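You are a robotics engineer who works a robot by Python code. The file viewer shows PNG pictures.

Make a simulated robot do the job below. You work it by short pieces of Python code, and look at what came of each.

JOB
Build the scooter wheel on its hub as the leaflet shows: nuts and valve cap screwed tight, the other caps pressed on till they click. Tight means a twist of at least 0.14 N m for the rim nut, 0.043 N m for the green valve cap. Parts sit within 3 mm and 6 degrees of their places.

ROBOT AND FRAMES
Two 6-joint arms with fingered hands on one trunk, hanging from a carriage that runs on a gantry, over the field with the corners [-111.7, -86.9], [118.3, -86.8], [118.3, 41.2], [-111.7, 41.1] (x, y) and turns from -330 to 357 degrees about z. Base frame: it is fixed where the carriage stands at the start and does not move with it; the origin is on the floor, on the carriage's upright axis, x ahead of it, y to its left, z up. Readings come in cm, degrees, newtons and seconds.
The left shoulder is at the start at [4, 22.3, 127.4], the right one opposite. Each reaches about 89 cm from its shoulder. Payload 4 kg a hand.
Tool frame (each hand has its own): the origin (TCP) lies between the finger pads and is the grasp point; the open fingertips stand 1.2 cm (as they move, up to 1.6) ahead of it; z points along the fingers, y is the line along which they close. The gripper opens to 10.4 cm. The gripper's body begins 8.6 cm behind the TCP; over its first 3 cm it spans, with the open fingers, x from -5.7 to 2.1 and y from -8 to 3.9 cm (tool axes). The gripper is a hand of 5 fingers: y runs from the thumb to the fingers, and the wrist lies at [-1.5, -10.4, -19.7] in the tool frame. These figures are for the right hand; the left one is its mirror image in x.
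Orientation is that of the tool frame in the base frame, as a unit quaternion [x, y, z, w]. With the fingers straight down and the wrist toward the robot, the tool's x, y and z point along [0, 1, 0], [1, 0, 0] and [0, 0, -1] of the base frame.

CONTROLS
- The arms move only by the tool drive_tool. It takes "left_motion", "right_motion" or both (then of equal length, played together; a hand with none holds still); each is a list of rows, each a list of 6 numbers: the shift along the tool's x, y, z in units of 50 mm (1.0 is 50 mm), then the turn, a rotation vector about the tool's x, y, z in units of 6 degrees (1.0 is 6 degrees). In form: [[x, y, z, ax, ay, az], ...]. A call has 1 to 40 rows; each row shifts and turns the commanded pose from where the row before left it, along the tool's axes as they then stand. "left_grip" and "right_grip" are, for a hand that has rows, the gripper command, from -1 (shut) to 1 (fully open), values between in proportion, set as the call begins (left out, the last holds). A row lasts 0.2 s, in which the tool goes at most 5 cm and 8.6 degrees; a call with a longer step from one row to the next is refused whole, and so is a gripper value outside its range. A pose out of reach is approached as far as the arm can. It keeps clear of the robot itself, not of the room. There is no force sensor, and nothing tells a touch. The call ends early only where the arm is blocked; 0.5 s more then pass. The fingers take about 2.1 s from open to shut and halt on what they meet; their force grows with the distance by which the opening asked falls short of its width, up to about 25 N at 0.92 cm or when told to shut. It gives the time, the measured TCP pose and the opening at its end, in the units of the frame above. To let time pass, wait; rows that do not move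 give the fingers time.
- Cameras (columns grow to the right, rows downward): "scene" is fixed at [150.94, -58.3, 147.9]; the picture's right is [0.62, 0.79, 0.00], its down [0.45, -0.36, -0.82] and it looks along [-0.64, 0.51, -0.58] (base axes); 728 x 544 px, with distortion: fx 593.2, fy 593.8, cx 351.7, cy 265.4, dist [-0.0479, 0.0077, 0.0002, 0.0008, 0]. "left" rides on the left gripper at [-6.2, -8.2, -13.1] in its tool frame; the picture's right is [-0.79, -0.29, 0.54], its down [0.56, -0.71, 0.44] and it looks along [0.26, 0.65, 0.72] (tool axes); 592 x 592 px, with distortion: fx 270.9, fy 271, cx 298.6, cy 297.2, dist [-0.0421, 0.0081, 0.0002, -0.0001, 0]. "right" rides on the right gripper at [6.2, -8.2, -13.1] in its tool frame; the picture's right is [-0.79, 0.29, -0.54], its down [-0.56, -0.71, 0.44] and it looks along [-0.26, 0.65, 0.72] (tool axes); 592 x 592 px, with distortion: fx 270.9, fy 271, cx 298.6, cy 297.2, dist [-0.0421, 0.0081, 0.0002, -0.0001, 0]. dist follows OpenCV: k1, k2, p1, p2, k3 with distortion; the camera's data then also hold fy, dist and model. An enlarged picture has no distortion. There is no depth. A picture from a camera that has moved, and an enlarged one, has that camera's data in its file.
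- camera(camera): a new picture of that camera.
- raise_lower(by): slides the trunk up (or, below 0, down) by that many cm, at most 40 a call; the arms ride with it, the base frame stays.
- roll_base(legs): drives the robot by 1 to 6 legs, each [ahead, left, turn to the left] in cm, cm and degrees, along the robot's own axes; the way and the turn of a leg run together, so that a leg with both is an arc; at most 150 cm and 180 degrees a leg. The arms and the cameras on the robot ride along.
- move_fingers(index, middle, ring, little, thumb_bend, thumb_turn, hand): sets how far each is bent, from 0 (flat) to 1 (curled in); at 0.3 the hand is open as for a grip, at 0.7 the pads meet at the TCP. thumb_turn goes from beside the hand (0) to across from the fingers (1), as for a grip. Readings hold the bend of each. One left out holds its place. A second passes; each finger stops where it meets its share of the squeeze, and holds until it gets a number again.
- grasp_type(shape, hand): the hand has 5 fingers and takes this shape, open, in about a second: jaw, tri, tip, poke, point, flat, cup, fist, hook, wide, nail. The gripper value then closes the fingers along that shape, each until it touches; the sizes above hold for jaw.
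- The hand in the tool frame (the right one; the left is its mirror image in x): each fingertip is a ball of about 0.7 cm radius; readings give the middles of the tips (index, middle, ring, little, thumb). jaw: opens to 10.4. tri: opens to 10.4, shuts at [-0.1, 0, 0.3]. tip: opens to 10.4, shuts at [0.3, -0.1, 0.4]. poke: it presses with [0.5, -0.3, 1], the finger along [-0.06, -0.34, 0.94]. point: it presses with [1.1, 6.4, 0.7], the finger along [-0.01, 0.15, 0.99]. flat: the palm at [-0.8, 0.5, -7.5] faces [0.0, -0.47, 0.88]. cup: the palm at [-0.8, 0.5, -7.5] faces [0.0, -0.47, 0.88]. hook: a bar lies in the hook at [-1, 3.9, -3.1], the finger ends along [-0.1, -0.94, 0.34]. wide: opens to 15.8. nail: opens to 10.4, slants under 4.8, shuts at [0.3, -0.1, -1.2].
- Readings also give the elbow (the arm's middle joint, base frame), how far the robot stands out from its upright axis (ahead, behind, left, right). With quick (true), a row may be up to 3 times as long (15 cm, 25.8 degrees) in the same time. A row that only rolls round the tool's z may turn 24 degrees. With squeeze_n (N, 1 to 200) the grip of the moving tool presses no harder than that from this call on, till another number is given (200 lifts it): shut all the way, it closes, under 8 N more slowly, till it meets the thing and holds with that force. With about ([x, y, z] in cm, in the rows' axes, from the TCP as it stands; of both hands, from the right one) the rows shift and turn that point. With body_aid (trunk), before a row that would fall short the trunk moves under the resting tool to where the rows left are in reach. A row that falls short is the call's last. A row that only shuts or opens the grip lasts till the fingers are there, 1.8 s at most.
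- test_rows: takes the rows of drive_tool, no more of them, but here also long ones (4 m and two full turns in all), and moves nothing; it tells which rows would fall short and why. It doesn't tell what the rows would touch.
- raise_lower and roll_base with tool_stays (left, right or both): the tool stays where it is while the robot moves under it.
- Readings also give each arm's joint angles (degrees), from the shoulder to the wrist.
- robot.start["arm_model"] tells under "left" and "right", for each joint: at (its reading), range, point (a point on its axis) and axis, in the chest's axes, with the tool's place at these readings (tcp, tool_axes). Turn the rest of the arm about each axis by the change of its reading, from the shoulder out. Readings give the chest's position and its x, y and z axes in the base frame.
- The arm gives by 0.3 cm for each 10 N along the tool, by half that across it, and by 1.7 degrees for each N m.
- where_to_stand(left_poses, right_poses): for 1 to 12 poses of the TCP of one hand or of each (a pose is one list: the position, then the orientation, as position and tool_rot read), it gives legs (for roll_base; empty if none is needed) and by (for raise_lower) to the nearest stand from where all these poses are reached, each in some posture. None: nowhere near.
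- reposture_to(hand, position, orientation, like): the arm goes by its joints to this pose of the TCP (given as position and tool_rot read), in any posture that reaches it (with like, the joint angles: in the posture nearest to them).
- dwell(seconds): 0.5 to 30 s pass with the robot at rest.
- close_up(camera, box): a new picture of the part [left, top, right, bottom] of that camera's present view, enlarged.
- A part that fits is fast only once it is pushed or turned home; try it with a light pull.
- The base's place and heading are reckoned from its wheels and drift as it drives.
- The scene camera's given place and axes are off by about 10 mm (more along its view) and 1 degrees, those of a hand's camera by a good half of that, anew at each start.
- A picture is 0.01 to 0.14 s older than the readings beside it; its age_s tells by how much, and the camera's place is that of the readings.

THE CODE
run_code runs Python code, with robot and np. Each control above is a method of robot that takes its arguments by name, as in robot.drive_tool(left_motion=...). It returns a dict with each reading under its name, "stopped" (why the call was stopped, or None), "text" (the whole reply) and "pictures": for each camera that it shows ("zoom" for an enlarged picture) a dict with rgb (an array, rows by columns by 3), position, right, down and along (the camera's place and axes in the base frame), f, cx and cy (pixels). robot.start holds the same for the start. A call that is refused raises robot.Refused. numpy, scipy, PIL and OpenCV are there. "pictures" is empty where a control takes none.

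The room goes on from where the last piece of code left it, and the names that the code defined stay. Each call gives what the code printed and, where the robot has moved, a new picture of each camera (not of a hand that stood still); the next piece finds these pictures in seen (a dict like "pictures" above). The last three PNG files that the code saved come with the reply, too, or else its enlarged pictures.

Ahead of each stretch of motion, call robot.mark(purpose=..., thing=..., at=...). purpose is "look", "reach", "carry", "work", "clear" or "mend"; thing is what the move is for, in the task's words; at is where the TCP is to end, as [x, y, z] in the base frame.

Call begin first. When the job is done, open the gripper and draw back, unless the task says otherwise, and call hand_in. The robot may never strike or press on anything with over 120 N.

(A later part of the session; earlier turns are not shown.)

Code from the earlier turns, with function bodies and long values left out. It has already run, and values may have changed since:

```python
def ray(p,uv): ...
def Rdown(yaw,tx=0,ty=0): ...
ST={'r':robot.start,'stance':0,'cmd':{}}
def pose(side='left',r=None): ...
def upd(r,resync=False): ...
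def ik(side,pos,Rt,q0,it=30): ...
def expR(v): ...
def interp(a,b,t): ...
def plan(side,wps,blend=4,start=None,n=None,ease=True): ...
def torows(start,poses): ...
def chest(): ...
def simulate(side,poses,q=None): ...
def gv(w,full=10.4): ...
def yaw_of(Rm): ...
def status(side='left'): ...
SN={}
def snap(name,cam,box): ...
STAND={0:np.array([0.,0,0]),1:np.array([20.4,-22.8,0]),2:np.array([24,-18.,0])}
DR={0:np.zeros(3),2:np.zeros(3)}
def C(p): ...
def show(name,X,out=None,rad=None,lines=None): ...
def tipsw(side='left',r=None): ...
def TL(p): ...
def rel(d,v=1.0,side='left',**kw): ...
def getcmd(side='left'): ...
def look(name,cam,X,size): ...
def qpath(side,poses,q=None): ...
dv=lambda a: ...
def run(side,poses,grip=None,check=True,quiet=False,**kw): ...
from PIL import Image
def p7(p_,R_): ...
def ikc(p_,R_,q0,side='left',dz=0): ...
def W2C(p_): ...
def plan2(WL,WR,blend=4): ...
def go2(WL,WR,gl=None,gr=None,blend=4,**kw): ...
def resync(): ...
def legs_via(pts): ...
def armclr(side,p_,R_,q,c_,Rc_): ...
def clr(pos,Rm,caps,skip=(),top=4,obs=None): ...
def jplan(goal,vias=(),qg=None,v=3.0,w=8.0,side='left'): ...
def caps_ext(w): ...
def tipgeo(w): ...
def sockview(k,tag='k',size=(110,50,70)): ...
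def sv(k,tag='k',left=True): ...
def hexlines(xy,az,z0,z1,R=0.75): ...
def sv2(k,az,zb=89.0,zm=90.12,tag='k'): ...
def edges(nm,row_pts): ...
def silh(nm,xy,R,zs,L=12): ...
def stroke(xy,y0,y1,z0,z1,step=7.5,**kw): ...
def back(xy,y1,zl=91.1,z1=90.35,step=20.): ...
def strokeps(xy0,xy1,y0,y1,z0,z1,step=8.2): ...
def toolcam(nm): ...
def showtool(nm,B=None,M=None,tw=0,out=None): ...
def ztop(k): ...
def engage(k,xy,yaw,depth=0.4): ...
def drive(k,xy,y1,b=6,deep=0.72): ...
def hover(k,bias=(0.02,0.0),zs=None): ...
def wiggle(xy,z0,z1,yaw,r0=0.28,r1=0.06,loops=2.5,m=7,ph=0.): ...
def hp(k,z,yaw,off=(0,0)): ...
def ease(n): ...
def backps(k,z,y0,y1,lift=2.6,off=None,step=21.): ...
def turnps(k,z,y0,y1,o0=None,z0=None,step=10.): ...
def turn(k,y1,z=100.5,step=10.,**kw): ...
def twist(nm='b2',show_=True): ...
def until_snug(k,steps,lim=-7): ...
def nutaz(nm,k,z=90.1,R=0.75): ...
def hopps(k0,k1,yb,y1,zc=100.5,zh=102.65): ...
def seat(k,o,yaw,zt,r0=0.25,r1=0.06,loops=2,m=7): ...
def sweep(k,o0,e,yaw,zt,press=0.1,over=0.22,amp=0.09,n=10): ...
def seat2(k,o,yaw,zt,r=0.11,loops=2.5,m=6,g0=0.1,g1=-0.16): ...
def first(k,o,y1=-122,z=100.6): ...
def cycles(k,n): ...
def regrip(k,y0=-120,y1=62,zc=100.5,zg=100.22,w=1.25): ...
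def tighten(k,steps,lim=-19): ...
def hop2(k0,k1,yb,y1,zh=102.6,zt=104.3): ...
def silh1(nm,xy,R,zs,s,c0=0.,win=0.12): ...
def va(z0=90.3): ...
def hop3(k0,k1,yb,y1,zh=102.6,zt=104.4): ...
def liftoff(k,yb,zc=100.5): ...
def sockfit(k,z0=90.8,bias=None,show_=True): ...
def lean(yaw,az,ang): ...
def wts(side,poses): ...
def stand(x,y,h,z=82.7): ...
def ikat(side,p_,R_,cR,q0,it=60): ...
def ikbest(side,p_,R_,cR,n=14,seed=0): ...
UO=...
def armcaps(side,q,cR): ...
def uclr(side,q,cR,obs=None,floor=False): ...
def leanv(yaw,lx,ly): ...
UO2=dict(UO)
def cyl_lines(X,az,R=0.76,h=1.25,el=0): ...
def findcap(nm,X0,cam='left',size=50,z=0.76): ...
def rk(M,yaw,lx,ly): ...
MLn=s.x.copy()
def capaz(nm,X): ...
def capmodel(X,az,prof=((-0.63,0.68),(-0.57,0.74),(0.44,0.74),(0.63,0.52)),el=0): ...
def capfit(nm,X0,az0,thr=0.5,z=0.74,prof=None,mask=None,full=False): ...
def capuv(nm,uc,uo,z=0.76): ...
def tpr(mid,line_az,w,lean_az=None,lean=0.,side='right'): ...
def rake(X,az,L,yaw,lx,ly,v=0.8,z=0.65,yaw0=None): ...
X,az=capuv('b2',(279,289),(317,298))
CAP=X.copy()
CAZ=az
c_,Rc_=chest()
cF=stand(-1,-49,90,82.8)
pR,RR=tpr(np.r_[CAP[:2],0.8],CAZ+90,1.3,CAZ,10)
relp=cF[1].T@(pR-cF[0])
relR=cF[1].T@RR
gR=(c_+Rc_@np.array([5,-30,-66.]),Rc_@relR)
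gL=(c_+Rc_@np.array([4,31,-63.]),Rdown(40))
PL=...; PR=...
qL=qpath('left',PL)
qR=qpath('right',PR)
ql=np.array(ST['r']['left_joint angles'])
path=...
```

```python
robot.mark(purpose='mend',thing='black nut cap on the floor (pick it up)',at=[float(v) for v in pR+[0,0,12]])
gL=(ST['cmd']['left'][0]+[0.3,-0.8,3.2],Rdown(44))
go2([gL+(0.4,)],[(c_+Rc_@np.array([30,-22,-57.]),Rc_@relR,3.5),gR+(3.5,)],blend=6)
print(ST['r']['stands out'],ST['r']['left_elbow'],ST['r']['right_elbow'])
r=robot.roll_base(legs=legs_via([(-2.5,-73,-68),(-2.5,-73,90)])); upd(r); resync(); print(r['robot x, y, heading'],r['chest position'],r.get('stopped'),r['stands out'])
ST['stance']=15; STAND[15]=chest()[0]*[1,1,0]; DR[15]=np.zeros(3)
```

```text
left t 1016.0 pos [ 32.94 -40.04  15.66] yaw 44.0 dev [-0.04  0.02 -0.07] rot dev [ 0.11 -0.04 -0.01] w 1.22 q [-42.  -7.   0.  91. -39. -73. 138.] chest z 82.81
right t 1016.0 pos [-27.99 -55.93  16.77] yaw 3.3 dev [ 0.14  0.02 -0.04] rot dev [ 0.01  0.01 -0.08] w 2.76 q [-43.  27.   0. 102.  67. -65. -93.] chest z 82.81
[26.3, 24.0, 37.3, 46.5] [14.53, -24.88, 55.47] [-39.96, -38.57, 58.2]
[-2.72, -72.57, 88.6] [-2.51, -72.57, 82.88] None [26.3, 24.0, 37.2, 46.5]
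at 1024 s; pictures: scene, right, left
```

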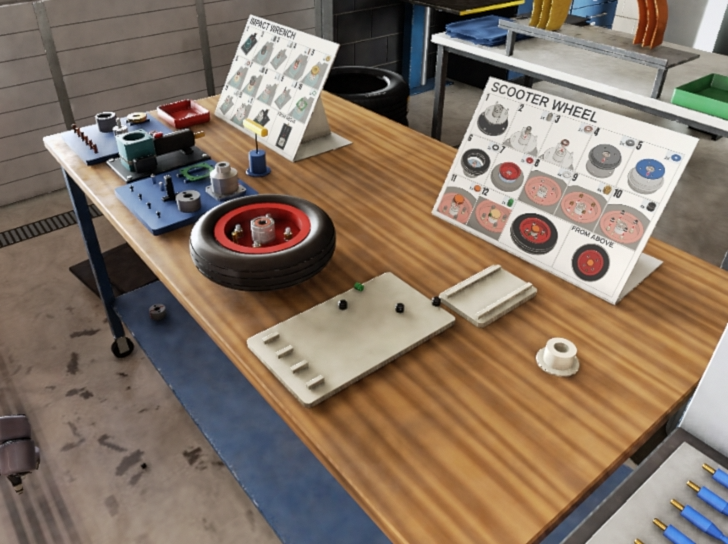

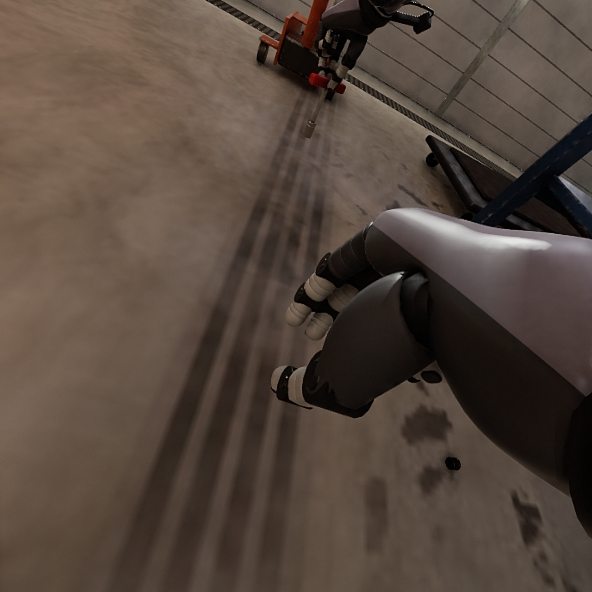

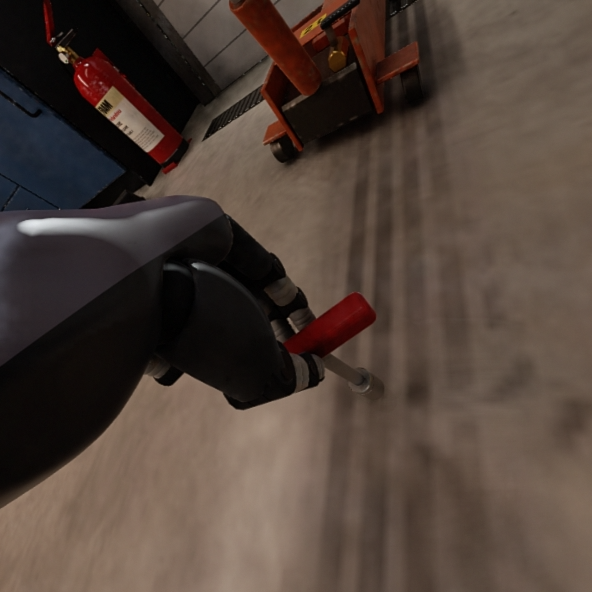

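```python
snap('fr','right',[280,0,480,200])
r=robot.roll_base(legs=legs_via([(-1.5,-59,90)])); upd(r); resync(); print(r['robot x, y, heading'],r['chest position'],r.get('stopped'),r['stands out'])
ST['stance']=16; STAND[16]=chest()[0]*[1,1,0]; DR[16]=np.zeros(3)
snap('ts','scene',[0,0,300,224])
```

```text
[-1.76, -59.24, 90.1] [-1.53, -58.95, 82.74] None [26.3, 24.0, 37.3, 46.5]
at 1026 s; pictures: scene, right, left, fr.png, ts.png
```

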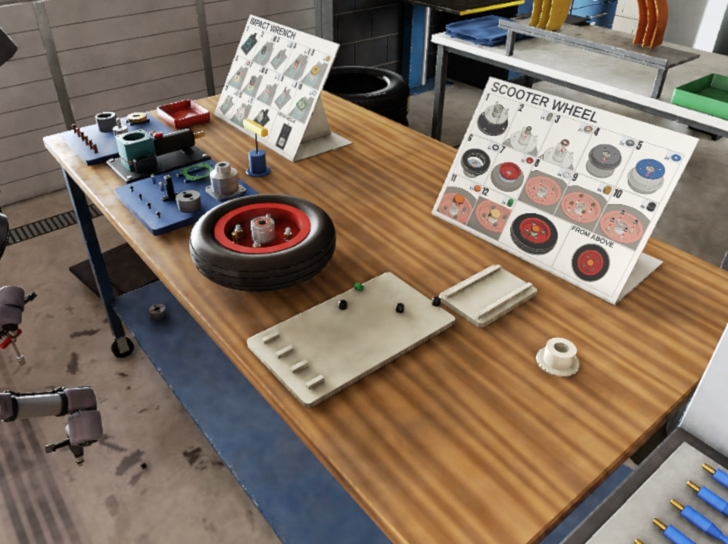

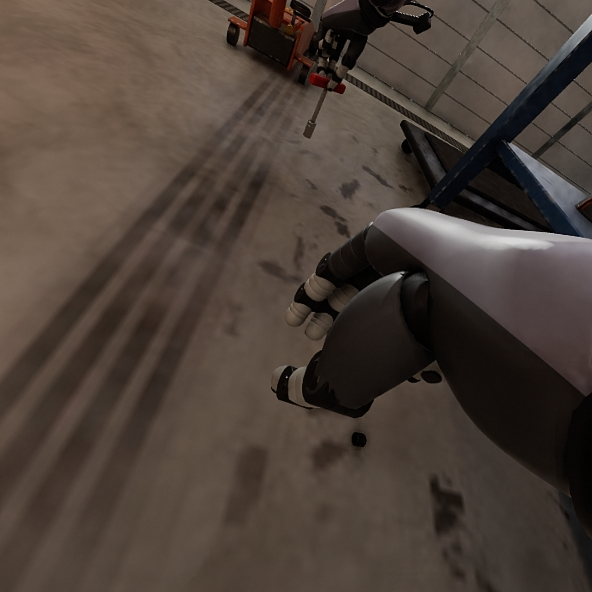

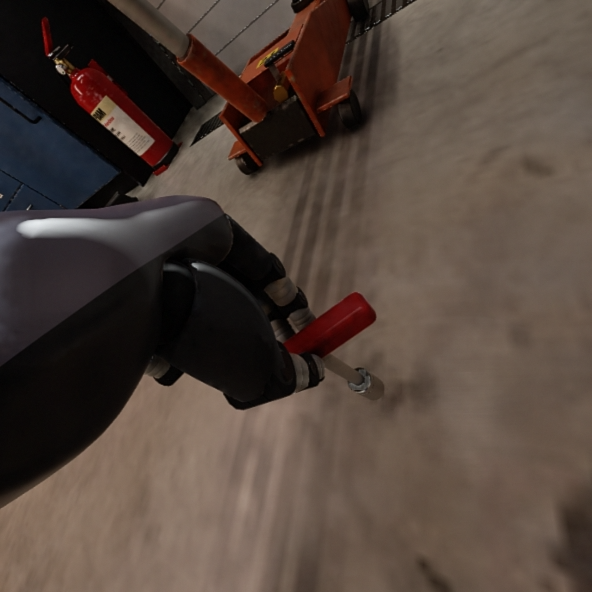

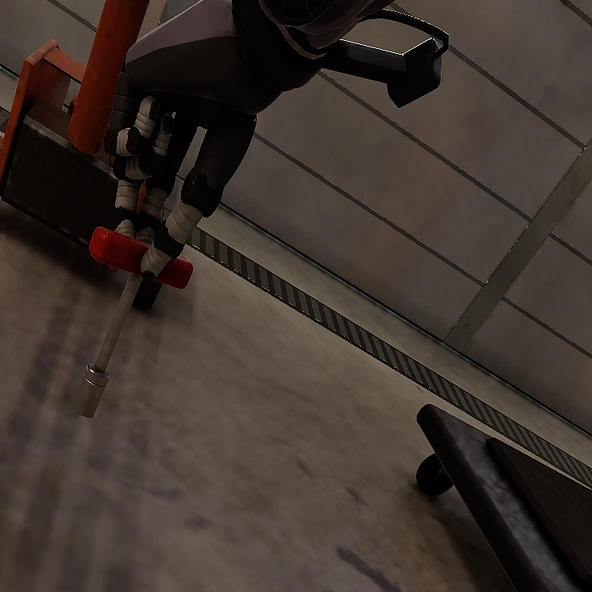

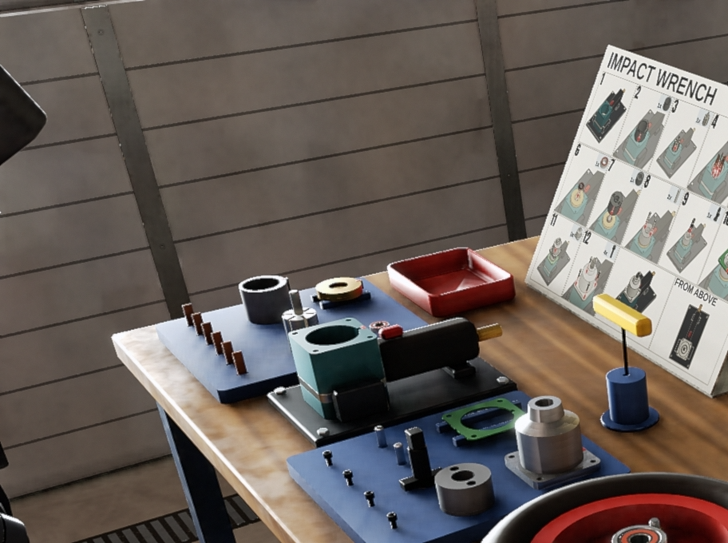

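```python
c=C(SN['ts'])
def onx(c,uv,x): o,d=ray(c,uv); return o+d*(x-o[0])/d[0]
for uv in [(46,120),(0,165),(0,65)]: print(uv,[onx(c,uv,x).round(1) for x in (-7,-1.5,4)])
for v in (250,350,450,540): print('edge',[onx(c,(0,v),x).round(1) for x in (-1.5,12)])
Xr=findcap('f3r',CAP,'right',50); Xs=findcap('f3s',CAP,'scene',24)
```

```text
(46, 120) [array([ -7. , -32.2, 109.9]), array([ -1.5, -33.1, 111.2]), array([  4. , -34. , 112.5])]
(0, 165) [array([ -7. , -37.3, 106.6]), array([ -1.5, -38. , 108. ]), array([  4. , -38.7, 109.4])]
(0, 65) [array([ -7. , -34.5, 115.3]), array([ -1.5, -35.3, 116.4]), array([  4. , -36.1, 117.4])]
edge [array([ -1.5, -40.4, 100.5]), array([ 12. , -41.9, 104.6])]
edge [array([ -1.5, -43.3,  91.2]), array([ 12. , -44.6,  96.2])]
edge [array([ -1.5, -46.4,  81.4]), array([ 12. , -47.4,  87.2])]
edge [array([ -1.5, -49.4,  72. ]), array([ 12. , -50.1,  78.7])]
f3r cap [ 28.46 -39.04   0.76] area 1.44
f3s cap [ 29.08 -38.82   0.76] area 1.37
at 1026 s; pictures: f3r.png, f3s.png
```

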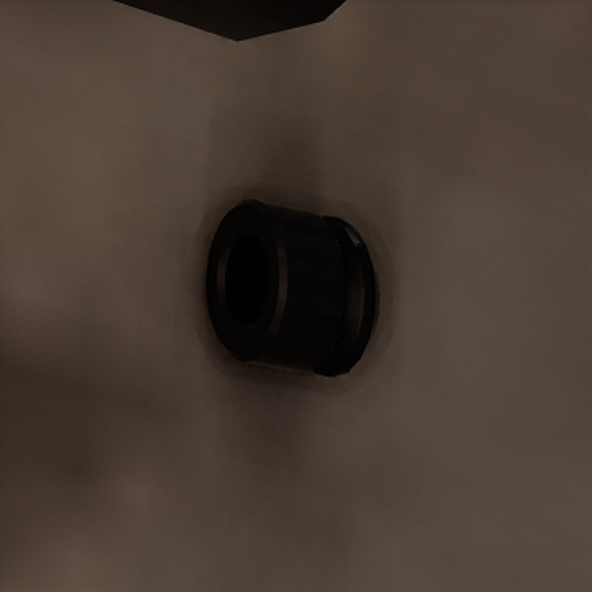

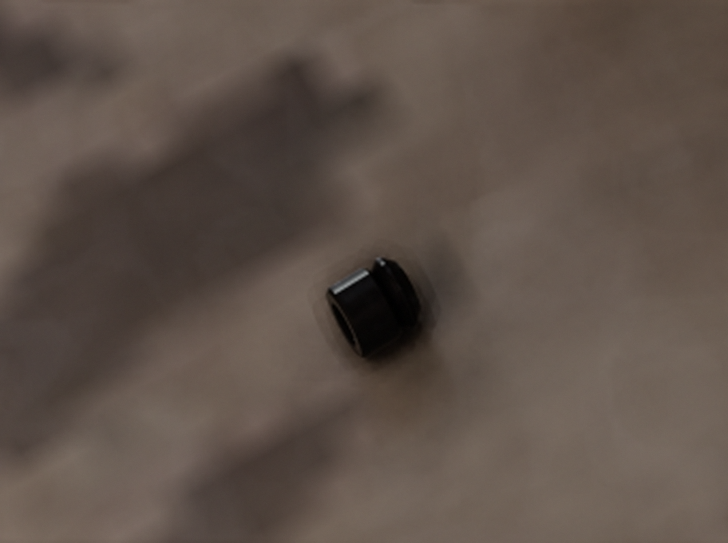

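```python
r=robot.roll_base(legs=legs_via([(-1.0,-49,90)])); upd(r); resync(); print(r['robot x, y, heading'],r['chest position'],r.get('stopped'))
ST['stance']=17; STAND[17]=chest()[0]*[1,1,0]; DR[17]=np.zeros(3)
r=robot.grasp_type(shape='tip',hand='right'); upd(r); resync(); status('right')
Xr=findcap('f3r',CAP,'right',50)
if Xr is not None:
    CAP=Xr
g=tpr(np.r_[CAP[:2],0.82],CAZ+90,1.3,CAZ,10); g1=(g[0]+[0,0,3.0],g[1])
ps=plan('right',[(g[0]+[0,-0.8,7],g[1],2.5),g1+(1.2,)],blend=2); ps2=plan('right',[g+(0.6,)],start=ps[-1])
qp=qpath('right',ps+ps2); print(qp[-1],all(o for q,o in qp),{k:min(uclr('right',q,chest())[k] for q,o in qp) for k in UO})
print(robot.test_rows(right_motion=torows(ST['cmd']['right'],ps+ps2))['text'][:300])
```

```text
[-1.11, -49.16, 90.0] [-0.87, -49.06, 82.79] None
right t 1028.9 pos [ 28.99 -43.95  16.92] yaw 171.3 dev [-0.09  0.08 -0.  ] rot dev [ 0.14  0.02 -0.07] w 9.15 q [-43.  27.   0. 102.  66. -65. -93.] chest z 82.87
no cap found
(array([  -5.13,   14.02,    0.  ,   38.47,   65.13,  -60.61, -125.29]), np.True_) True {'shelf': (2.5, 'fore'), 'top': (7.4, 'sh'), 'leg': (25.9, 'sh')}
every row is in reach
right fingertips at the last pose, as now bent (base frame): [[22.3, -38.7, 1.0], [28.9, -36.7, 5.5], [29.4, -35.0, 6.1], [30.0, -33.4, 6.4], [34.0, -39.3, 1.0]]
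at 1035 s; pictures: scene, right, left, f3r.png
```

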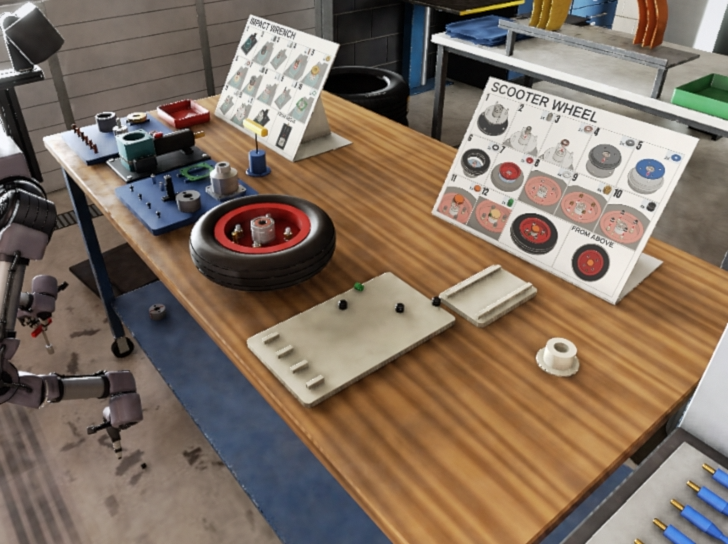

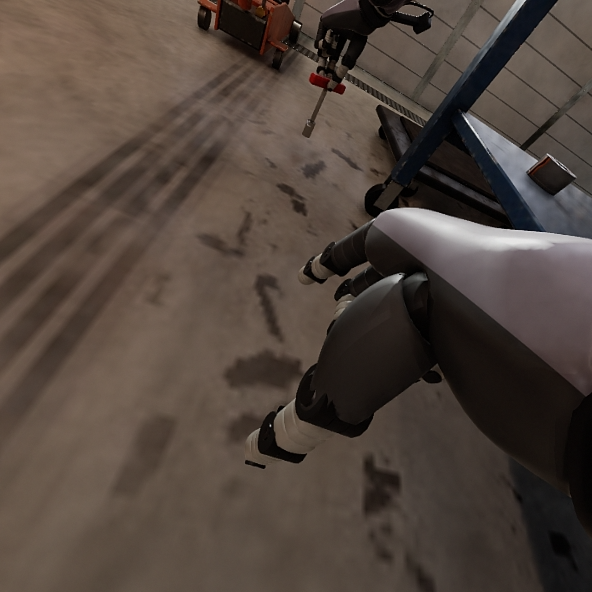

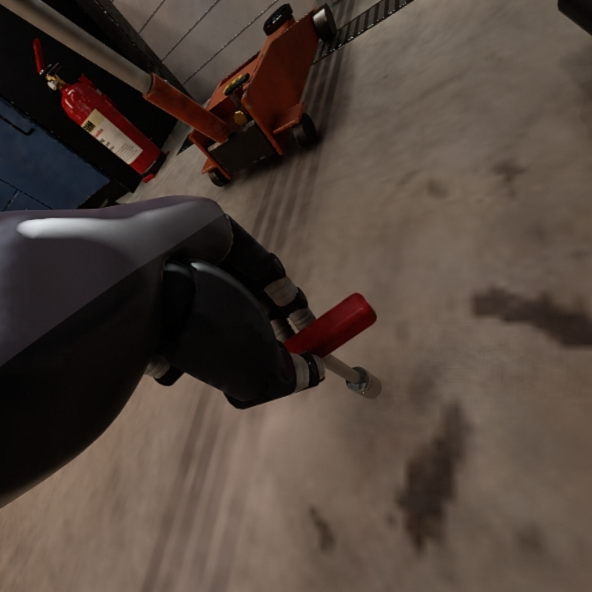

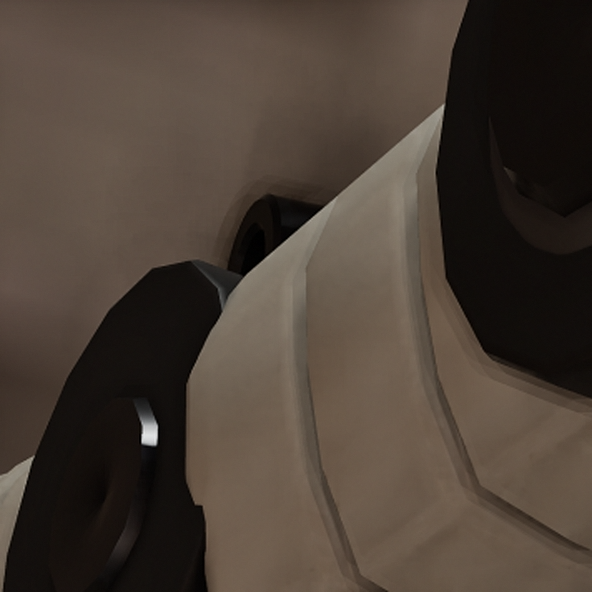

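```python
robot.mark(purpose='mend',thing='black nut cap on the floor (pick it up)',at=[float(v) for v in g[0]])
run('right',ps,grip=gv(3.2)); print(ST['r']['right_fingertips'],ST['r']['left_grip_width'])
Xr=findcap('f3r',CAP,'right',70); look('f3s','scene',CAP+[0,0,1.5],40)
T=np.array(tipsw('right'))[[0,4]]; print(T.round(2))
show('f3s',list(T),rad=0.7); snap('f4r','right',[200,260,380,440]); show('f4r',list(T),rad=0.7,lines=capmodel(CAP*[1,1,0]+[0,0,.74],CAZ)[1:])
```

```text
right t 1039.3 pos [ 28.29 -38.41   4.12] yaw 171.3 dev [ 0.09  0.01 -0.05] rot dev [-0.03  0.19 -0.1 ] w 3.29 q [ -15.   15.    0.   58.   62.  -64. -114.] chest z 82.87
[[0.74, 2.29, 0.43], [-0.94, -0.39, -4.71], [-2.61, -0.64, -5.63], [-4.2, -0.93, -6.22], [0.01, -2.37, 0.25]] 1.24
f3r cap [ 28.54 -38.96   0.76] area 1.10
[[ 25.9  -38.86   3.84]
 [ 30.62 -38.82   3.86]]
at 1039 s; pictures: scene, right, f3r.png, f3s.png, f4r.png
```

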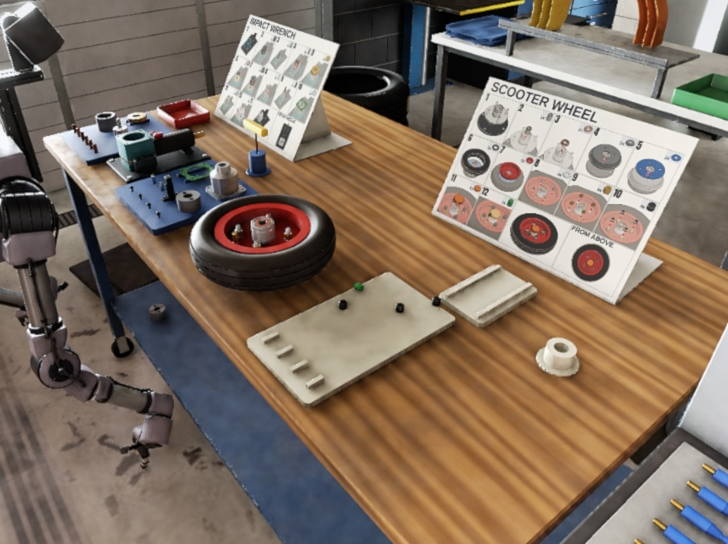

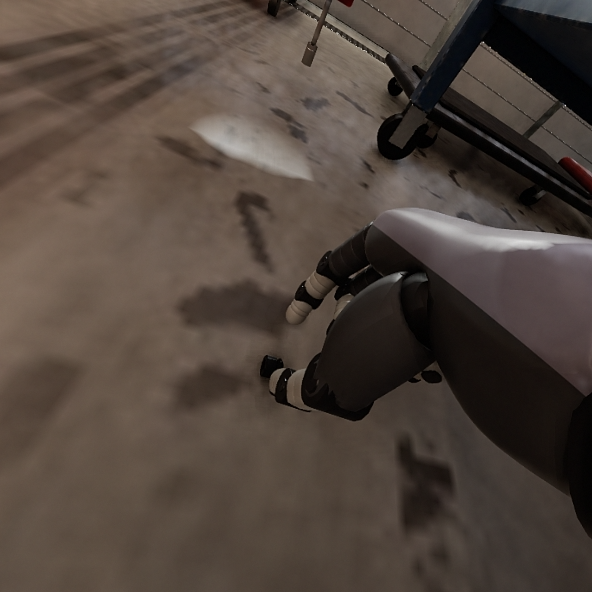

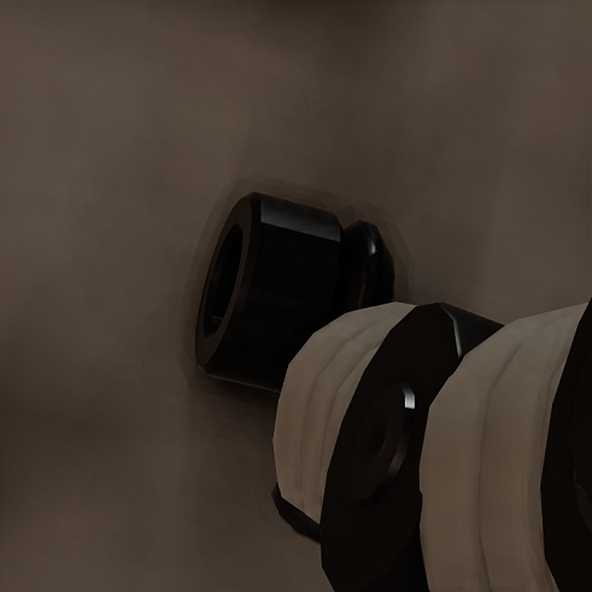

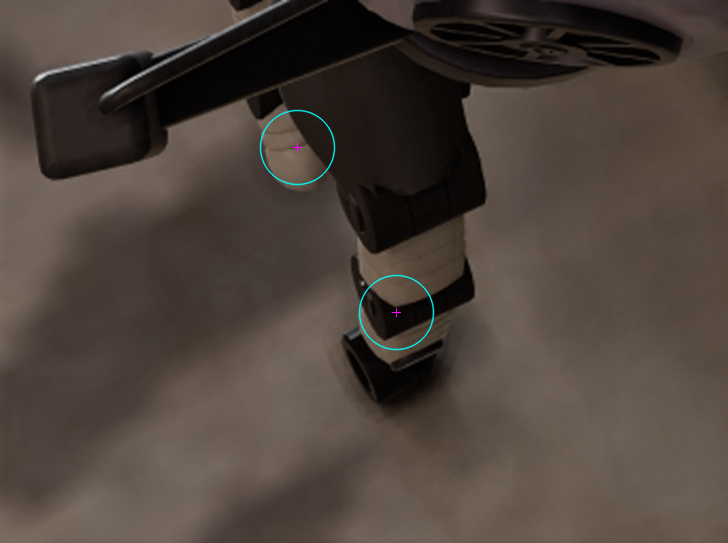

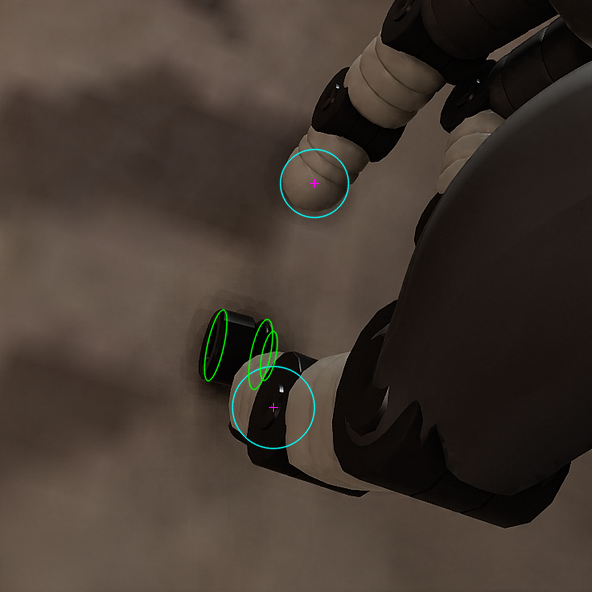

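```python
import inspect
status('right'); status('left')
print(CAP,CAZ,g[0],yaw_of(g[1]))
X=np.r_[CAP[:2],0.74]
look('f1','right',X,200)
L=capmodel(X,CAZ)
tw=tipsw('right')
show('f1',[X,tw[0],tw[4]],rad=0.7,lines=[L[1],L[-1]])
print(tw[0],tw[4], ST['r']['right_fingertips'])
for w in [3.3,2.5,2,1.5,1.3,1.0]: print(w,tipgeo(w))
r=robot.camera(camera='right'); Image.fromarray(r['pictures']['right']['rgb']).save('f0.png')
```

```text
right t 1039.3 pos [ 28.29 -38.41   4.12] yaw 171.3 dev [ 0.09  0.01 -0.05] rot dev [-0.03  0.19 -0.1 ] w 3.29 q [ -15.   15.    0.   58.   62.  -64. -114.] chest z 82.87
left t 1039.3 pos [-33.84 -46.82  15.64] yaw -147.9 dev [ 0.01 -0.03  0.06] rot dev [0.07 0.09 0.12] w 1.24 q [-42.  -7.   0.  91. -39. -73. 138.] chest z 82.87
[ 28.44 -38.84   0.76] 96.32126267498417 [ 28.2  -38.42   1.17] 171.36342459025258
[ 25.9  -38.86   3.84] [ 30.62 -38.82   3.86] [[0.74, 2.29, 0.43], [-0.94, -0.39, -4.71], [-2.61, -0.64, -5.63], [-4.2, -0.93, -6.22], [0.01, -2.37, 0.25]]
3.3 ([-0.7515, 1.98, 0.48], [0.03, -2.58, 0.35])
2.5 ([-0.7075, 1.58, 0.48], [0.03, -2.18, 0.35])
2 ([-0.6799999999999999, 1.33, 0.48], [0.03, -1.9300000000000002, 0.35])
1.5 ([-0.6525, 1.08, 0.48], [0.03, -1.6800000000000002, 0.35])
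1.3 ([-0.6415, 0.98, 0.48], [0.03, -1.58, 0.35])
1.0 ([-0.625, 0.8300000000000001, 0.48], [0.03, -1.4300000000000002, 0.35])
at 1039 s; pictures: f1.png, f0.png
```

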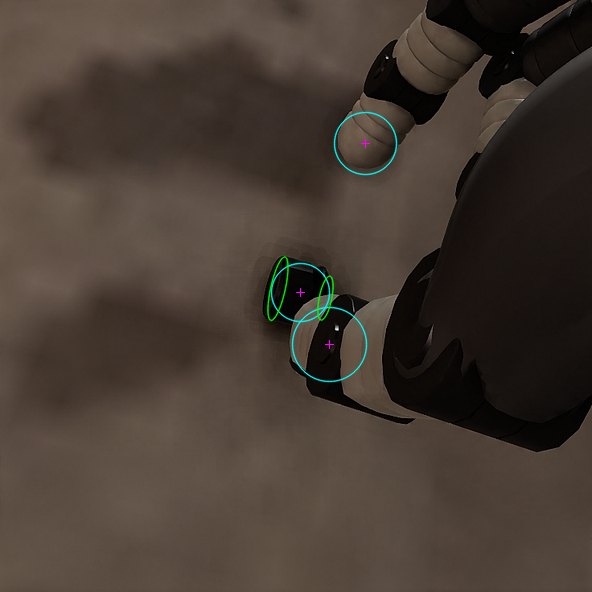

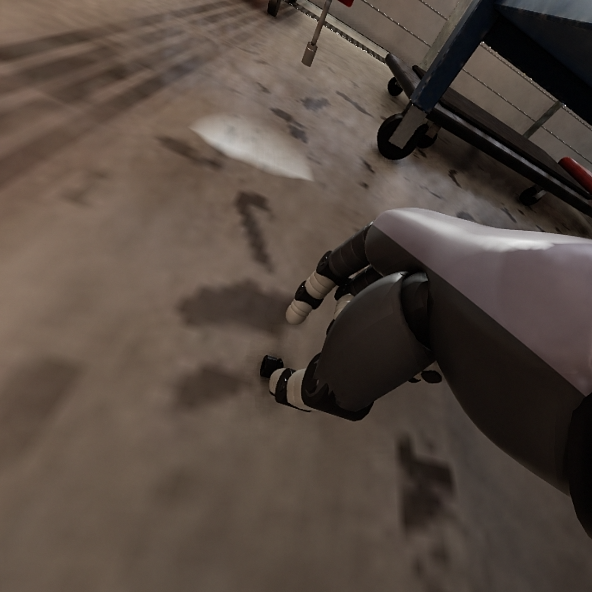

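```python
g=tpr(np.r_[28.50,-38.98,0.82],CAZ+90,1.3,CAZ,10)
robot.mark(purpose='mend',thing='black nut cap',at=list(map(float,g[0])))
ps=[interp(ST['cmd']['right'],g,t) for t in (0.3,0.62,0.86,1.0)]
run('right',ps,grip=gv(2.6))
tw=tipsw('right'); print(tw[0],tw[4])
X=np.r_[28.46,-38.96,0.74]
look('f2','right',X,120)
L=capmodel(X,CAZ)
show('f2',[X,tw[0],tw[4]],rad=0.7,lines=[L[1],L[-1]])
```

```text
right t 1040.6 pos [ 28.11 -38.54   1.2 ] yaw 171.3 dev [-0.15  0.02  0.03] rot dev [ 0.05  0.11 -0.1 ] w 2.76 q [  -6.   14.    0.   39.   65.  -61. -125.] chest z 82.87
[ 26.12 -38.94   0.95] [ 30.15 -38.99   0.9 ]
at 1041 s; pictures: scene, right, f2.png
```

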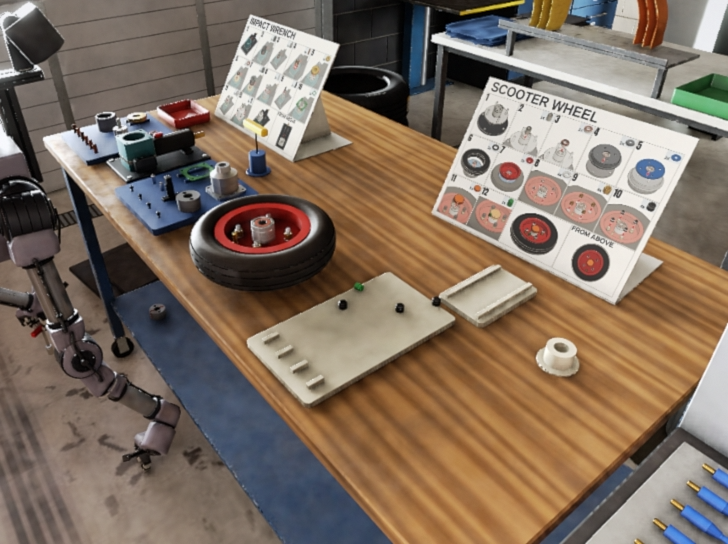

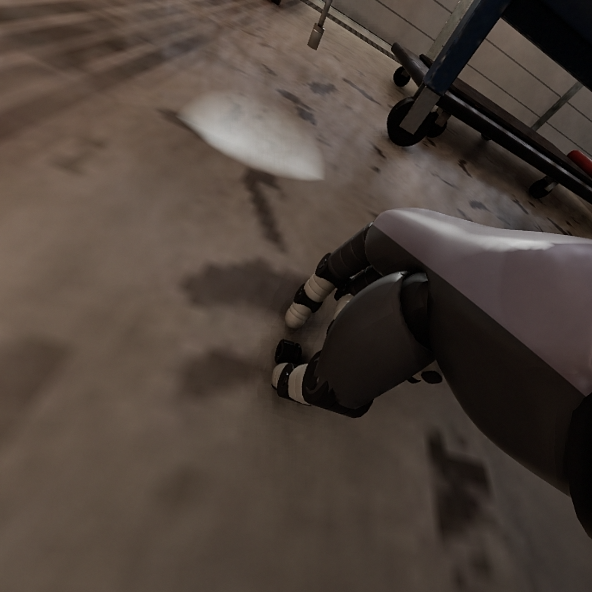

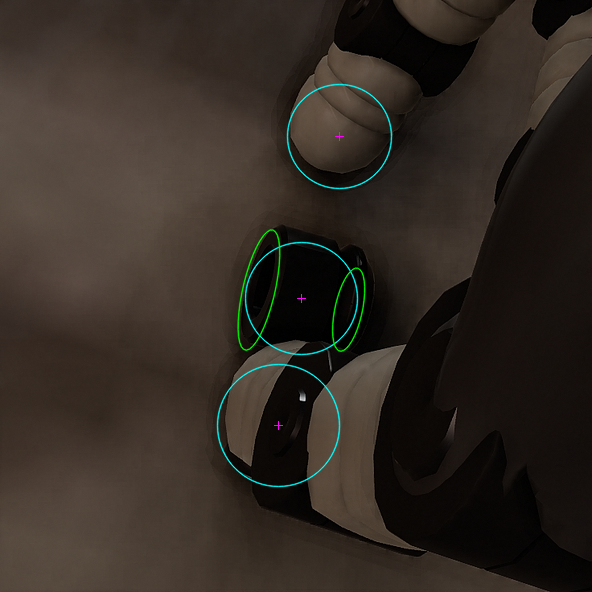

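```python
r=robot.drive_tool(right_motion=[[0]*6],right_grip=-1,squeeze_n=8); upd(r); status('right'); status('left')
print(r['right_fingertips'])
tw=tipsw('right'); print(tw[0],tw[4],np.linalg.norm(tw[0]-tw[4]))
X=(tw[0]+tw[4])/2
look('f3','right',X,120)
L=capmodel(X,CAZ)
show('f3',[X,tw[0],tw[4]],rad=0.7,lines=[L[1],L[-1]])
```

```text
right t 1042.3 pos [ 28.31 -38.66   1.17] yaw 171.3 dev [ 0.05 -0.1  -0.  ] rot dev [-0.03  0.19 -0.1 ] w 1.26 q [  -5.   14.    0.   39.   65.  -61. -125.] chest z 82.83
left t 1042.3 pos [-33.82 -46.86  15.63] yaw -147.9 dev [ 0.03 -0.07  0.05] rot dev [0.07 0.09 0.12] w 1.16 q [-42.  -7.   0.  91. -39. -73. 138.] chest z 82.83
[[0.64, 0.95, 0.36], [-0.99, -0.37, -5.18], [-2.58, -0.78, -5.97], [-4.15, -1.02, -6.48], [-0.07, -1.4, 0.22]]
[ 27.26 -39.2    0.94] [ 29.7  -38.84   0.93] 2.4589021940695406
at 1042 s; pictures: scene, right, f3.png
```

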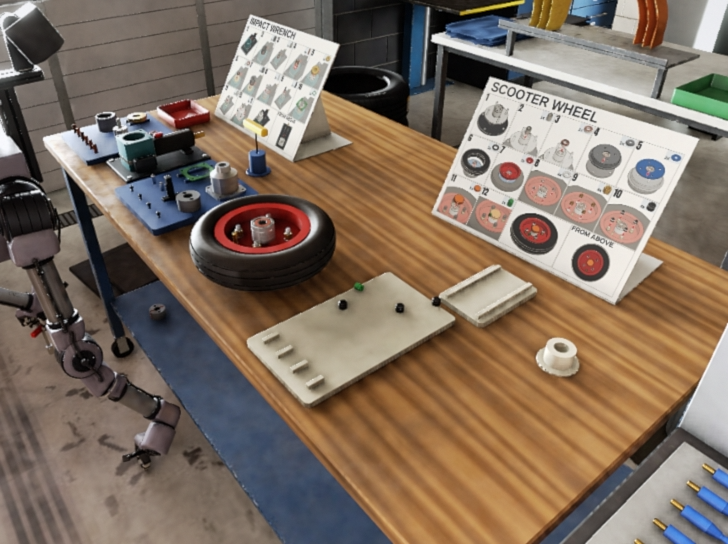

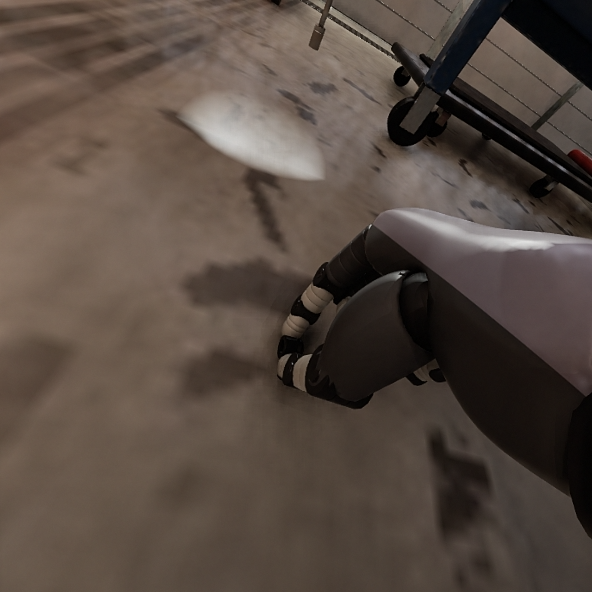

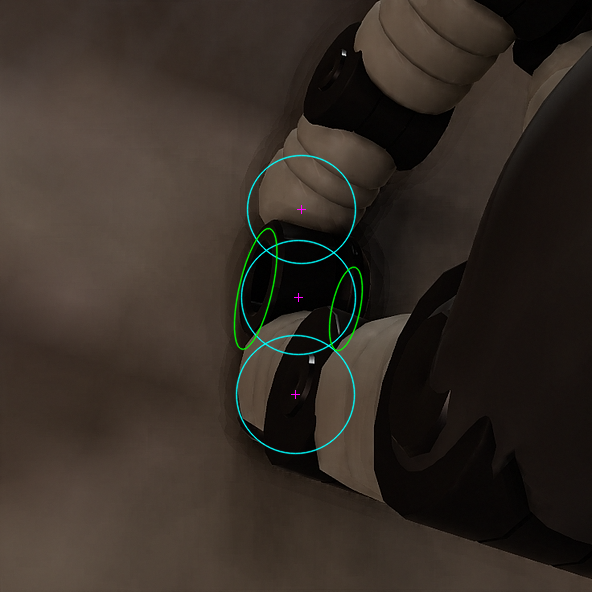

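```python
print(ST['r']['left_fingertips'], ST['r']['left_grip_width'])
r=robot.camera(camera='left'); Image.fromarray(r['pictures']['left']['rgb']).save('f4.png')
print(r['left_grip_width'], r['left_fingertips'])
print({k:v for k,v in r.items() if k not in('pictures','text')})
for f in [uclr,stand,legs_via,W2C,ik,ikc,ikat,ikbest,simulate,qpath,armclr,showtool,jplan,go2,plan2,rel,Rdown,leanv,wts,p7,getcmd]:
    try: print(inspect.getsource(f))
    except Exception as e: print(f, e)
print(UO2)
```

```text
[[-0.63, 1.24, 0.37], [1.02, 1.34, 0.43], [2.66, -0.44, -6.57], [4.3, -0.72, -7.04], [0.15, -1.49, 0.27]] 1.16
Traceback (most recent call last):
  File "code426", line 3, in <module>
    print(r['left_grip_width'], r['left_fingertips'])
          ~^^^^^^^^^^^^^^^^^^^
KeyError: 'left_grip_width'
at 1042 s; pictures: f4.png
```

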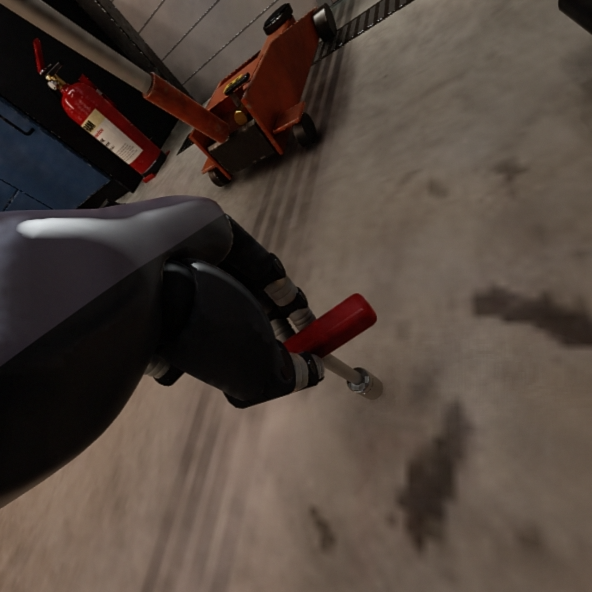

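```python
pR,RR=pose('right'); CLr=RR.T@(np.array([28.48,-38.93,0.76])-pR); ALr=RR.T@dv(96); print(CLr,ALr)
def capsR(w): return [(n,np.array(p_)*[-1,1,1],r_) for n,p_,r_ in caps_ext(w)]
print([(c[0],np.round(c[1],1).tolist(),c[2]) for c in caps_ext(1.3)])
def setpose(X,az,tilt=0.):
    """cap centre at X, closed end up; hand points toward az; tilt lifts the hand's back"""
    z=np.array([0,0,1.]); z-=ALr*(z@ALr); z/=np.linalg.norm(z); T=np.c_[z,np.cross(ALr,z),ALr]
    Wd=expR(np.radians(tilt)*dv(az+90))@np.c_[dv(az),dv(az+90),[0,0,1.]]
    R_=Wd@T.T; return np.array(X,float)-R_@CLr,R_
for X in [(80,-26.5,82.85),(50,-26.5,82.85),(106,-26.5,82.85),(85.5,-26,83.85)]:
  for tilt in (0,10,15):
    print(X,tilt,[(az,clr(*setpose(X,az,tilt),capsR(1.3),top=1)[0]) for az in (15,30,45,60,90)])
```

```text
[ 0.16 -0.21  0.45] [-0.95  0.25 -0.17]
[('idx', [-0.5, 1.4, 0.4], np.float64(0.68)), ('idx', [-0.5, 1.5, 0.2], np.float64(0.7166666666666668)), ('idx', [-0.6, 1.7, -0.1], np.float64(0.7533333333333334)), ('idx', [-0.6, 1.9, -0.4], np.float64(0.79)), ('idx', [-0.6, 2.1, -0.6], np.float64(0.8266666666666667)), ('idx', [-0.7, 2.2, -0.8], np.float64(0.8633333333333334)), ('idx', [-0.7, 2.4, -1.1], np.float64(0.9)), ('idx', [-0.7, 2.4, -1.1], np.float64(0.9)), ('idx', [-0.7, 2.5, -1.5], np.float64(0.925)), ('idx', [-0.8, 2.7, -2.0], np.float64(0.9500000000000001)), ('idx', [-0.8, 2.8, -2.4], np.float64(0.9750000000000001)), ('idx', [-0.8, 2.9, -2.8], np.float64(1.0)), ('idx', [-0.9, 3.1, -3.2], np.float64(1.0250000000000001)), ('idx', [-0.9, 3.2, -3.6], np.float64(1.05)), ('idx', [-0.9, 3.2, -3.6], np.float64(1.05)), ('idx', [-1.0, 3.2, -4.4], np.float64(1.0583333333333336)), ('idx', [-1.0, 3.1, -5.1], np.float64(1.0666666666666669)), ('idx', [-1.1, 3.1, -5.8], np.float64(1.0750000000000002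)), ('idx', [-1.1, 3.1, -6.5], np.float64(1.0833333333333335)), ('idx', [-1.2, 3.0, -7.2], np.float64(1.0916666666666668)), ('idx', [-1.2, 3.0, -7.9], np.float64(1.1)), ('th', [0.0, -1.5, 0.3], np.float64(0.75)), ('th', [0.0, -1.7, -0.0], np.float64(0.7916666666666666)), ('th', [0.0, -1.9, -0.4], np.float64(0.8333333333333333)), ('th', [0.0, -2.0, -0.7], np.float64(0.875)), ('th', [0.0, -2.2, -1.1], np.float64(0.9166666666666666)), ('th', [0.0, -2.4, -1.4], np.float64(0.9583333333333333)), ('th', [0.0, -2.5, -1.8], np.float64(1.0)), ('th', [0.0, -2.5, -1.8], np.float64(1.0)), ('th', [0.0, -2.7, -2.3], np.float64(1.05)), ('th', [0.0, -2.9, -2.8], np.float64(1.1)), ('th', [0.0, -3.1, -3.4], np.float64(1.15)), ('th', [0.0, -3.3, -3.9], np.float64(1.2000000000000002)), ('th', [0.0, -3.5, -4.5], np.float64(1.25)), ('th', [0.0, -3.7, -5.0], np.float64(1.3)), ('th', [0.0, -3.7, -5.0], np.float64(1.3)), ('th', [0.0, -3.8, -5.6], np.float64(1.3166666666666669)), ('th', [0.0, -4.0, -6.3], np.float64(1.3333333333333335)), ('th', [0.0, -4.1, -7.0], np.float64(1.35)), ('th', [0.0, -4.2, -7.6], np.float64(1.3666666666666667)), ('th', [0.0, -4.4, -8.2], np.float64(1.3833333333333333)), ('th', [0.0, -4.5, -8.9], np.float64(1.4)), ('mid', [0.9, -0.4, -4.5], np.float64(0.7)), ('mid', [0.9, -0.3, -4.2], np.float64(0.7416666666666667)), ('mid', [0.9, -0.1, -4.0], np.float64(0.7833333333333333)), ('mid', [1.0, 0.1, -3.7], np.float64(0.825)), ('mid', [1.0, 0.3, -3.4], np.float64(0.8666666666666667)), ('mid', [1.0, 0.4, -3.2], np.float64(0.9083333333333332)), ('mid', [1.0, 0.6, -2.9], np.float64(0.95)), ('mid', [1.0, 0.6, -2.9], np.float64(0.95)), ('mid', [1.0, 1.0, -2.9], np.float64(0.975)), ('mid', [1.0, 1.5, -2.9], np.float64(1.0)), ('mid', [1.0, 1.9, -3.0], np.float64(1.025)), ('mid', [1.0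, 2.3, -3.0], np.float64(1.05)), ('mid', [1.0, 2.8, -3.0], np.float64(1.075)), ('mid', [1.0, 3.2, -3.0], np.float64(1.1)), ('mid', [1.0, 3.2, -3.0], np.float64(1.1)), ('mid', [1.0, 3.1, -3.8], np.float64(1.1)), ('mid', [1.0, 3.1, -4.5], np.float64(1.1)), ('mid', [1.0, 3.0, -5.3], np.float64(1.1)), ('mid', [1.1, 2.9, -6.1], np.float64(1.1)), ('mid', [1.1, 2.9, -6.8], np.float64(1.1)), ('mid', [1.1, 2.8, -7.6], np.float64(1.1)), ('ring', [2.6, -0.7, -5.5], np.float64(0.7)), ('ring', [2.6, -0.5, -5.2], np.float64(0.7416666666666667)), ('ring', [2.7, -0.4, -4.9], np.float64(0.7833333333333333)), ('ring', [2.7, -0.2, -4.6], np.float64(0.825)), ('ring', [2.7, -0.0, -4.3], np.float64(0.8666666666666667)), ('ring', [2.8, 0.1, -4.0], np.float64(0.9083333333333332)), ('ring', [2.8, 0.3, -3.7], np.float64(0.95)), ('ring', [2.8, 0.3, -3.7], np.float64(0.95)), ('ring', [2.8, 0.7, -3.6], np.float64(0.975)), ('ring', [2.8, 1.1, -3.6], np.float64(1.0)), ('ring', [2.8, 1.5, -3.6], np.float64(1.025)), ('ring', [2.9, 2.0, -3.5], np.float64(1.05)), ('ring', [2.9, 2.4, -3.4], np.float64(1.075)), ('ring', [2.9, 2.8, -3.4], np.float64(1.1)), ('ring', [2.9, 2.8, -3.4], np.float64(1.1)), ('ring', [2.9, 2.8, -4.1], np.float64(1.1)), ('ring', [3.0, 2.8, -4.9], np.float64(1.1)), ('ring', [3.0, 2.8, -5.6], np.float64(1.1)), ('ring', [3.1, 2.8, -6.3], np.float64(1.1)), ('ring', [3.2, 2.8, -7.1], np.float64(1.1)), ('ring', [3.2, 2.8, -7.8], np.float64(1.1)), ('lit', [4.2, -1.0, -6.2], np.float64(0.7)), ('lit', [4.2, -0.8, -6.0], np.float64(0.7333333333333334)), ('lit', [4.3, -0.7, -5.8], np.float64(0.7666666666666666)), ('lit', [4.3, -0.5, -5.6], np.float64(0.8)), ('lit', [4.3, -0.3, -5.3], np.float64(0.8333333333333333)), ('lit', [4.4, -0.2, -5.1], np.float64(0.8666666666666667)), ('lit', [4.4, 0.0,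 -4.9], np.float64(0.9)), ('lit', [4.4, 0.0, -4.9], np.float64(0.9)), ('lit', [4.4, 0.3, -4.8], np.float64(0.925)), ('lit', [4.5, 0.7, -4.8], np.float64(0.9500000000000001)), ('lit', [4.6, 1.0, -4.7], np.float64(0.9750000000000001)), ('lit', [4.6, 1.3, -4.6], np.float64(1.0)), ('lit', [4.6, 1.7, -4.6], np.float64(1.0250000000000001)), ('lit', [4.7, 2.0, -4.5], np.float64(1.05)), ('lit', [4.7, 2.0, -4.5], np.float64(1.05)), ('lit', [4.8, 2.1, -5.2], np.float64(1.0416666666666667)), ('lit', [4.8, 2.2, -5.9], np.float64(1.0333333333333334)), ('lit', [4.8, 2.3, -6.6], np.float64(1.025)), ('lit', [4.9, 2.4, -7.3], np.float64(1.0166666666666666)), ('lit', [4.9, 2.5, -8.0], np.float64(1.0083333333333333)), ('lit', [5.0, 2.6, -8.7], np.float64(1.0)), ('cam', [-6.9, -9.9, -15.0], 2.0), ('cam', [-6.2, -8.2, -13.1], 0.8), ('body', [1.5, -10.4, -19.7], 4.6), ('body', [1.5, -9.0, -17.9], 4.6), ('body', [1.5, -7.7, -16.1], 3.8), ('body', [1.5, -6.3, -14.4], 3.8), ('palm', [4.9, 2.2, -8.3], 1.0), ('palm', [4.9, 0.3, -8.8], 1.0), ('palm', [4.7, -1.6, -9.7], 1.0), ('palm', [4.4, -3.5, -11.1], 1.0), ('palm', [4.0, -5.0, -12.4], 1.0), ('palm', [2.0, 1.0, -8.3], 1.0), ('palm', [2.0, -1.5, -9.6], 1.0), ('palm', [2.0, -3.5, -10.6], 1.0), ('palm', [-1.0, 1.0, -8.3], 1.0), ('palm', [-1.0, -1.5, -9.6], 1.0), ('palm', [-1.0, -3.5, -10.6], 1.0)]
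(80, -26.5, 82.85) 0 [(15, (-0.87, 'tyre', 'mid')), (30, (-0.26, 'table', 'th')), (45, (-0.25, 'table', 'th')), (60, (-0.25, 'table', 'th')), (90, (-0.26, 'table', 'th'))]
(80, -26.5, 82.85) 10 [(15, (-1.35, 'tyre', 'idx')), (30, (-0.08, 'table', 'th')), (45, (-0.08, 'table', 'th')), (60, (-0.08, 'table', 'th')), (90, (-0.08, 'table', 'th'))]
(80, -26.5, 82.85) 15 [(15, (-1.64, 'tyre', 'idx')), (30, (-0.06, 'table', 'th')), (45, (-0.06, 'table', 'th')), (60, (-0.06, 'table', 'th')), (90, (-0.06, 'table', 'th'))]
(50, -26.5, 82.85) 0 [(15, (-3.07, 'kit', 'idx')), (30, (-1.85, 'kit', 'idx')), (45, (-0.86, 'kit', 'idx')), (60, (-0.25, 'table', 'th')), (90, (-0.26, 'table', 'th'))]
(50, -26.5, 82.85) 10 [(15, (-3.0, 'kit', 'idx')), (30, (-1.77, 'kit', 'idx')), (45, (-0.85, 'kit', 'idx')), (60, (-0.08, 'table', 'th')), (90, (-0.08, 'table', 'th'))]
(50, -26.5, 82.85) 15 [(15, (-3.06, 'kit', 'idx')), (30, (-1.73, 'kit', 'idx')), (45, (-0.97, 'kit', 'idx')), (60, (-0.06, 'table', 'th')), (90, (-0.06, 'table', 'th'))]
(106, -26.5, 82.85) 0 [(15, (-0.95, 'rib99', 'idx')), (30, (-0.44, 'tray', 'idx')), (45, (-0.45, 'tray', 'idx')), (60, (-0.39, 'tray', 'idx')), (90, (-0.26, 'table', 'th'))]
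(106, -26.5, 82.85) 10 [(15, (-0.08, 'table', 'th')), (30, (-0.08, 'table', 'th')), (45, (-0.08, 'table', 'th')), (60, (-0.08, 'table', 'th')), (90, (-0.08, 'table', 'th'))]
(106, -26.5, 82.85) 15 [(15, (-0.06, 'table', 'th')), (30, (-0.06, 'table', 'th')), (45, (-0.06, 'table', 'th')), (60, (-0.06, 'table', 'th')), (90, (-0.06, 'table', 'th'))]
(85.5, -26, 83.85) 0 [(15, (-0.13, 'tray', 'th')), (30, (-0.13, 'tray', 'th')), (45, (-0.14, 'tray', 'th')), (60, (-0.16, 'tray', 'th')), (90, (-0.2, 'tray', 'th'))]
(85.5, -26, 83.85) 10 [(15, (-0.08, 'tray', 'th')), (30, (-0.08, 'tray', 'th')), (45, (-0.08, 'tray', 'th')), (60, (-0.08, 'tray', 'th')), (90, (-0.08, 'tray', 'th'))]
(85.5, -26, 83.85) 15 [(15, (-0.06, 'tray', 'th')), (30, (-0.06, 'tray', 'th')), (45, (-0.06, 'tray', 'th')), (60, (-0.06, 'tray', 'th')), (90, (-0.06, 'tray', 'th'))]
at 1042 s; pictures: none, as the robot has not moved
```

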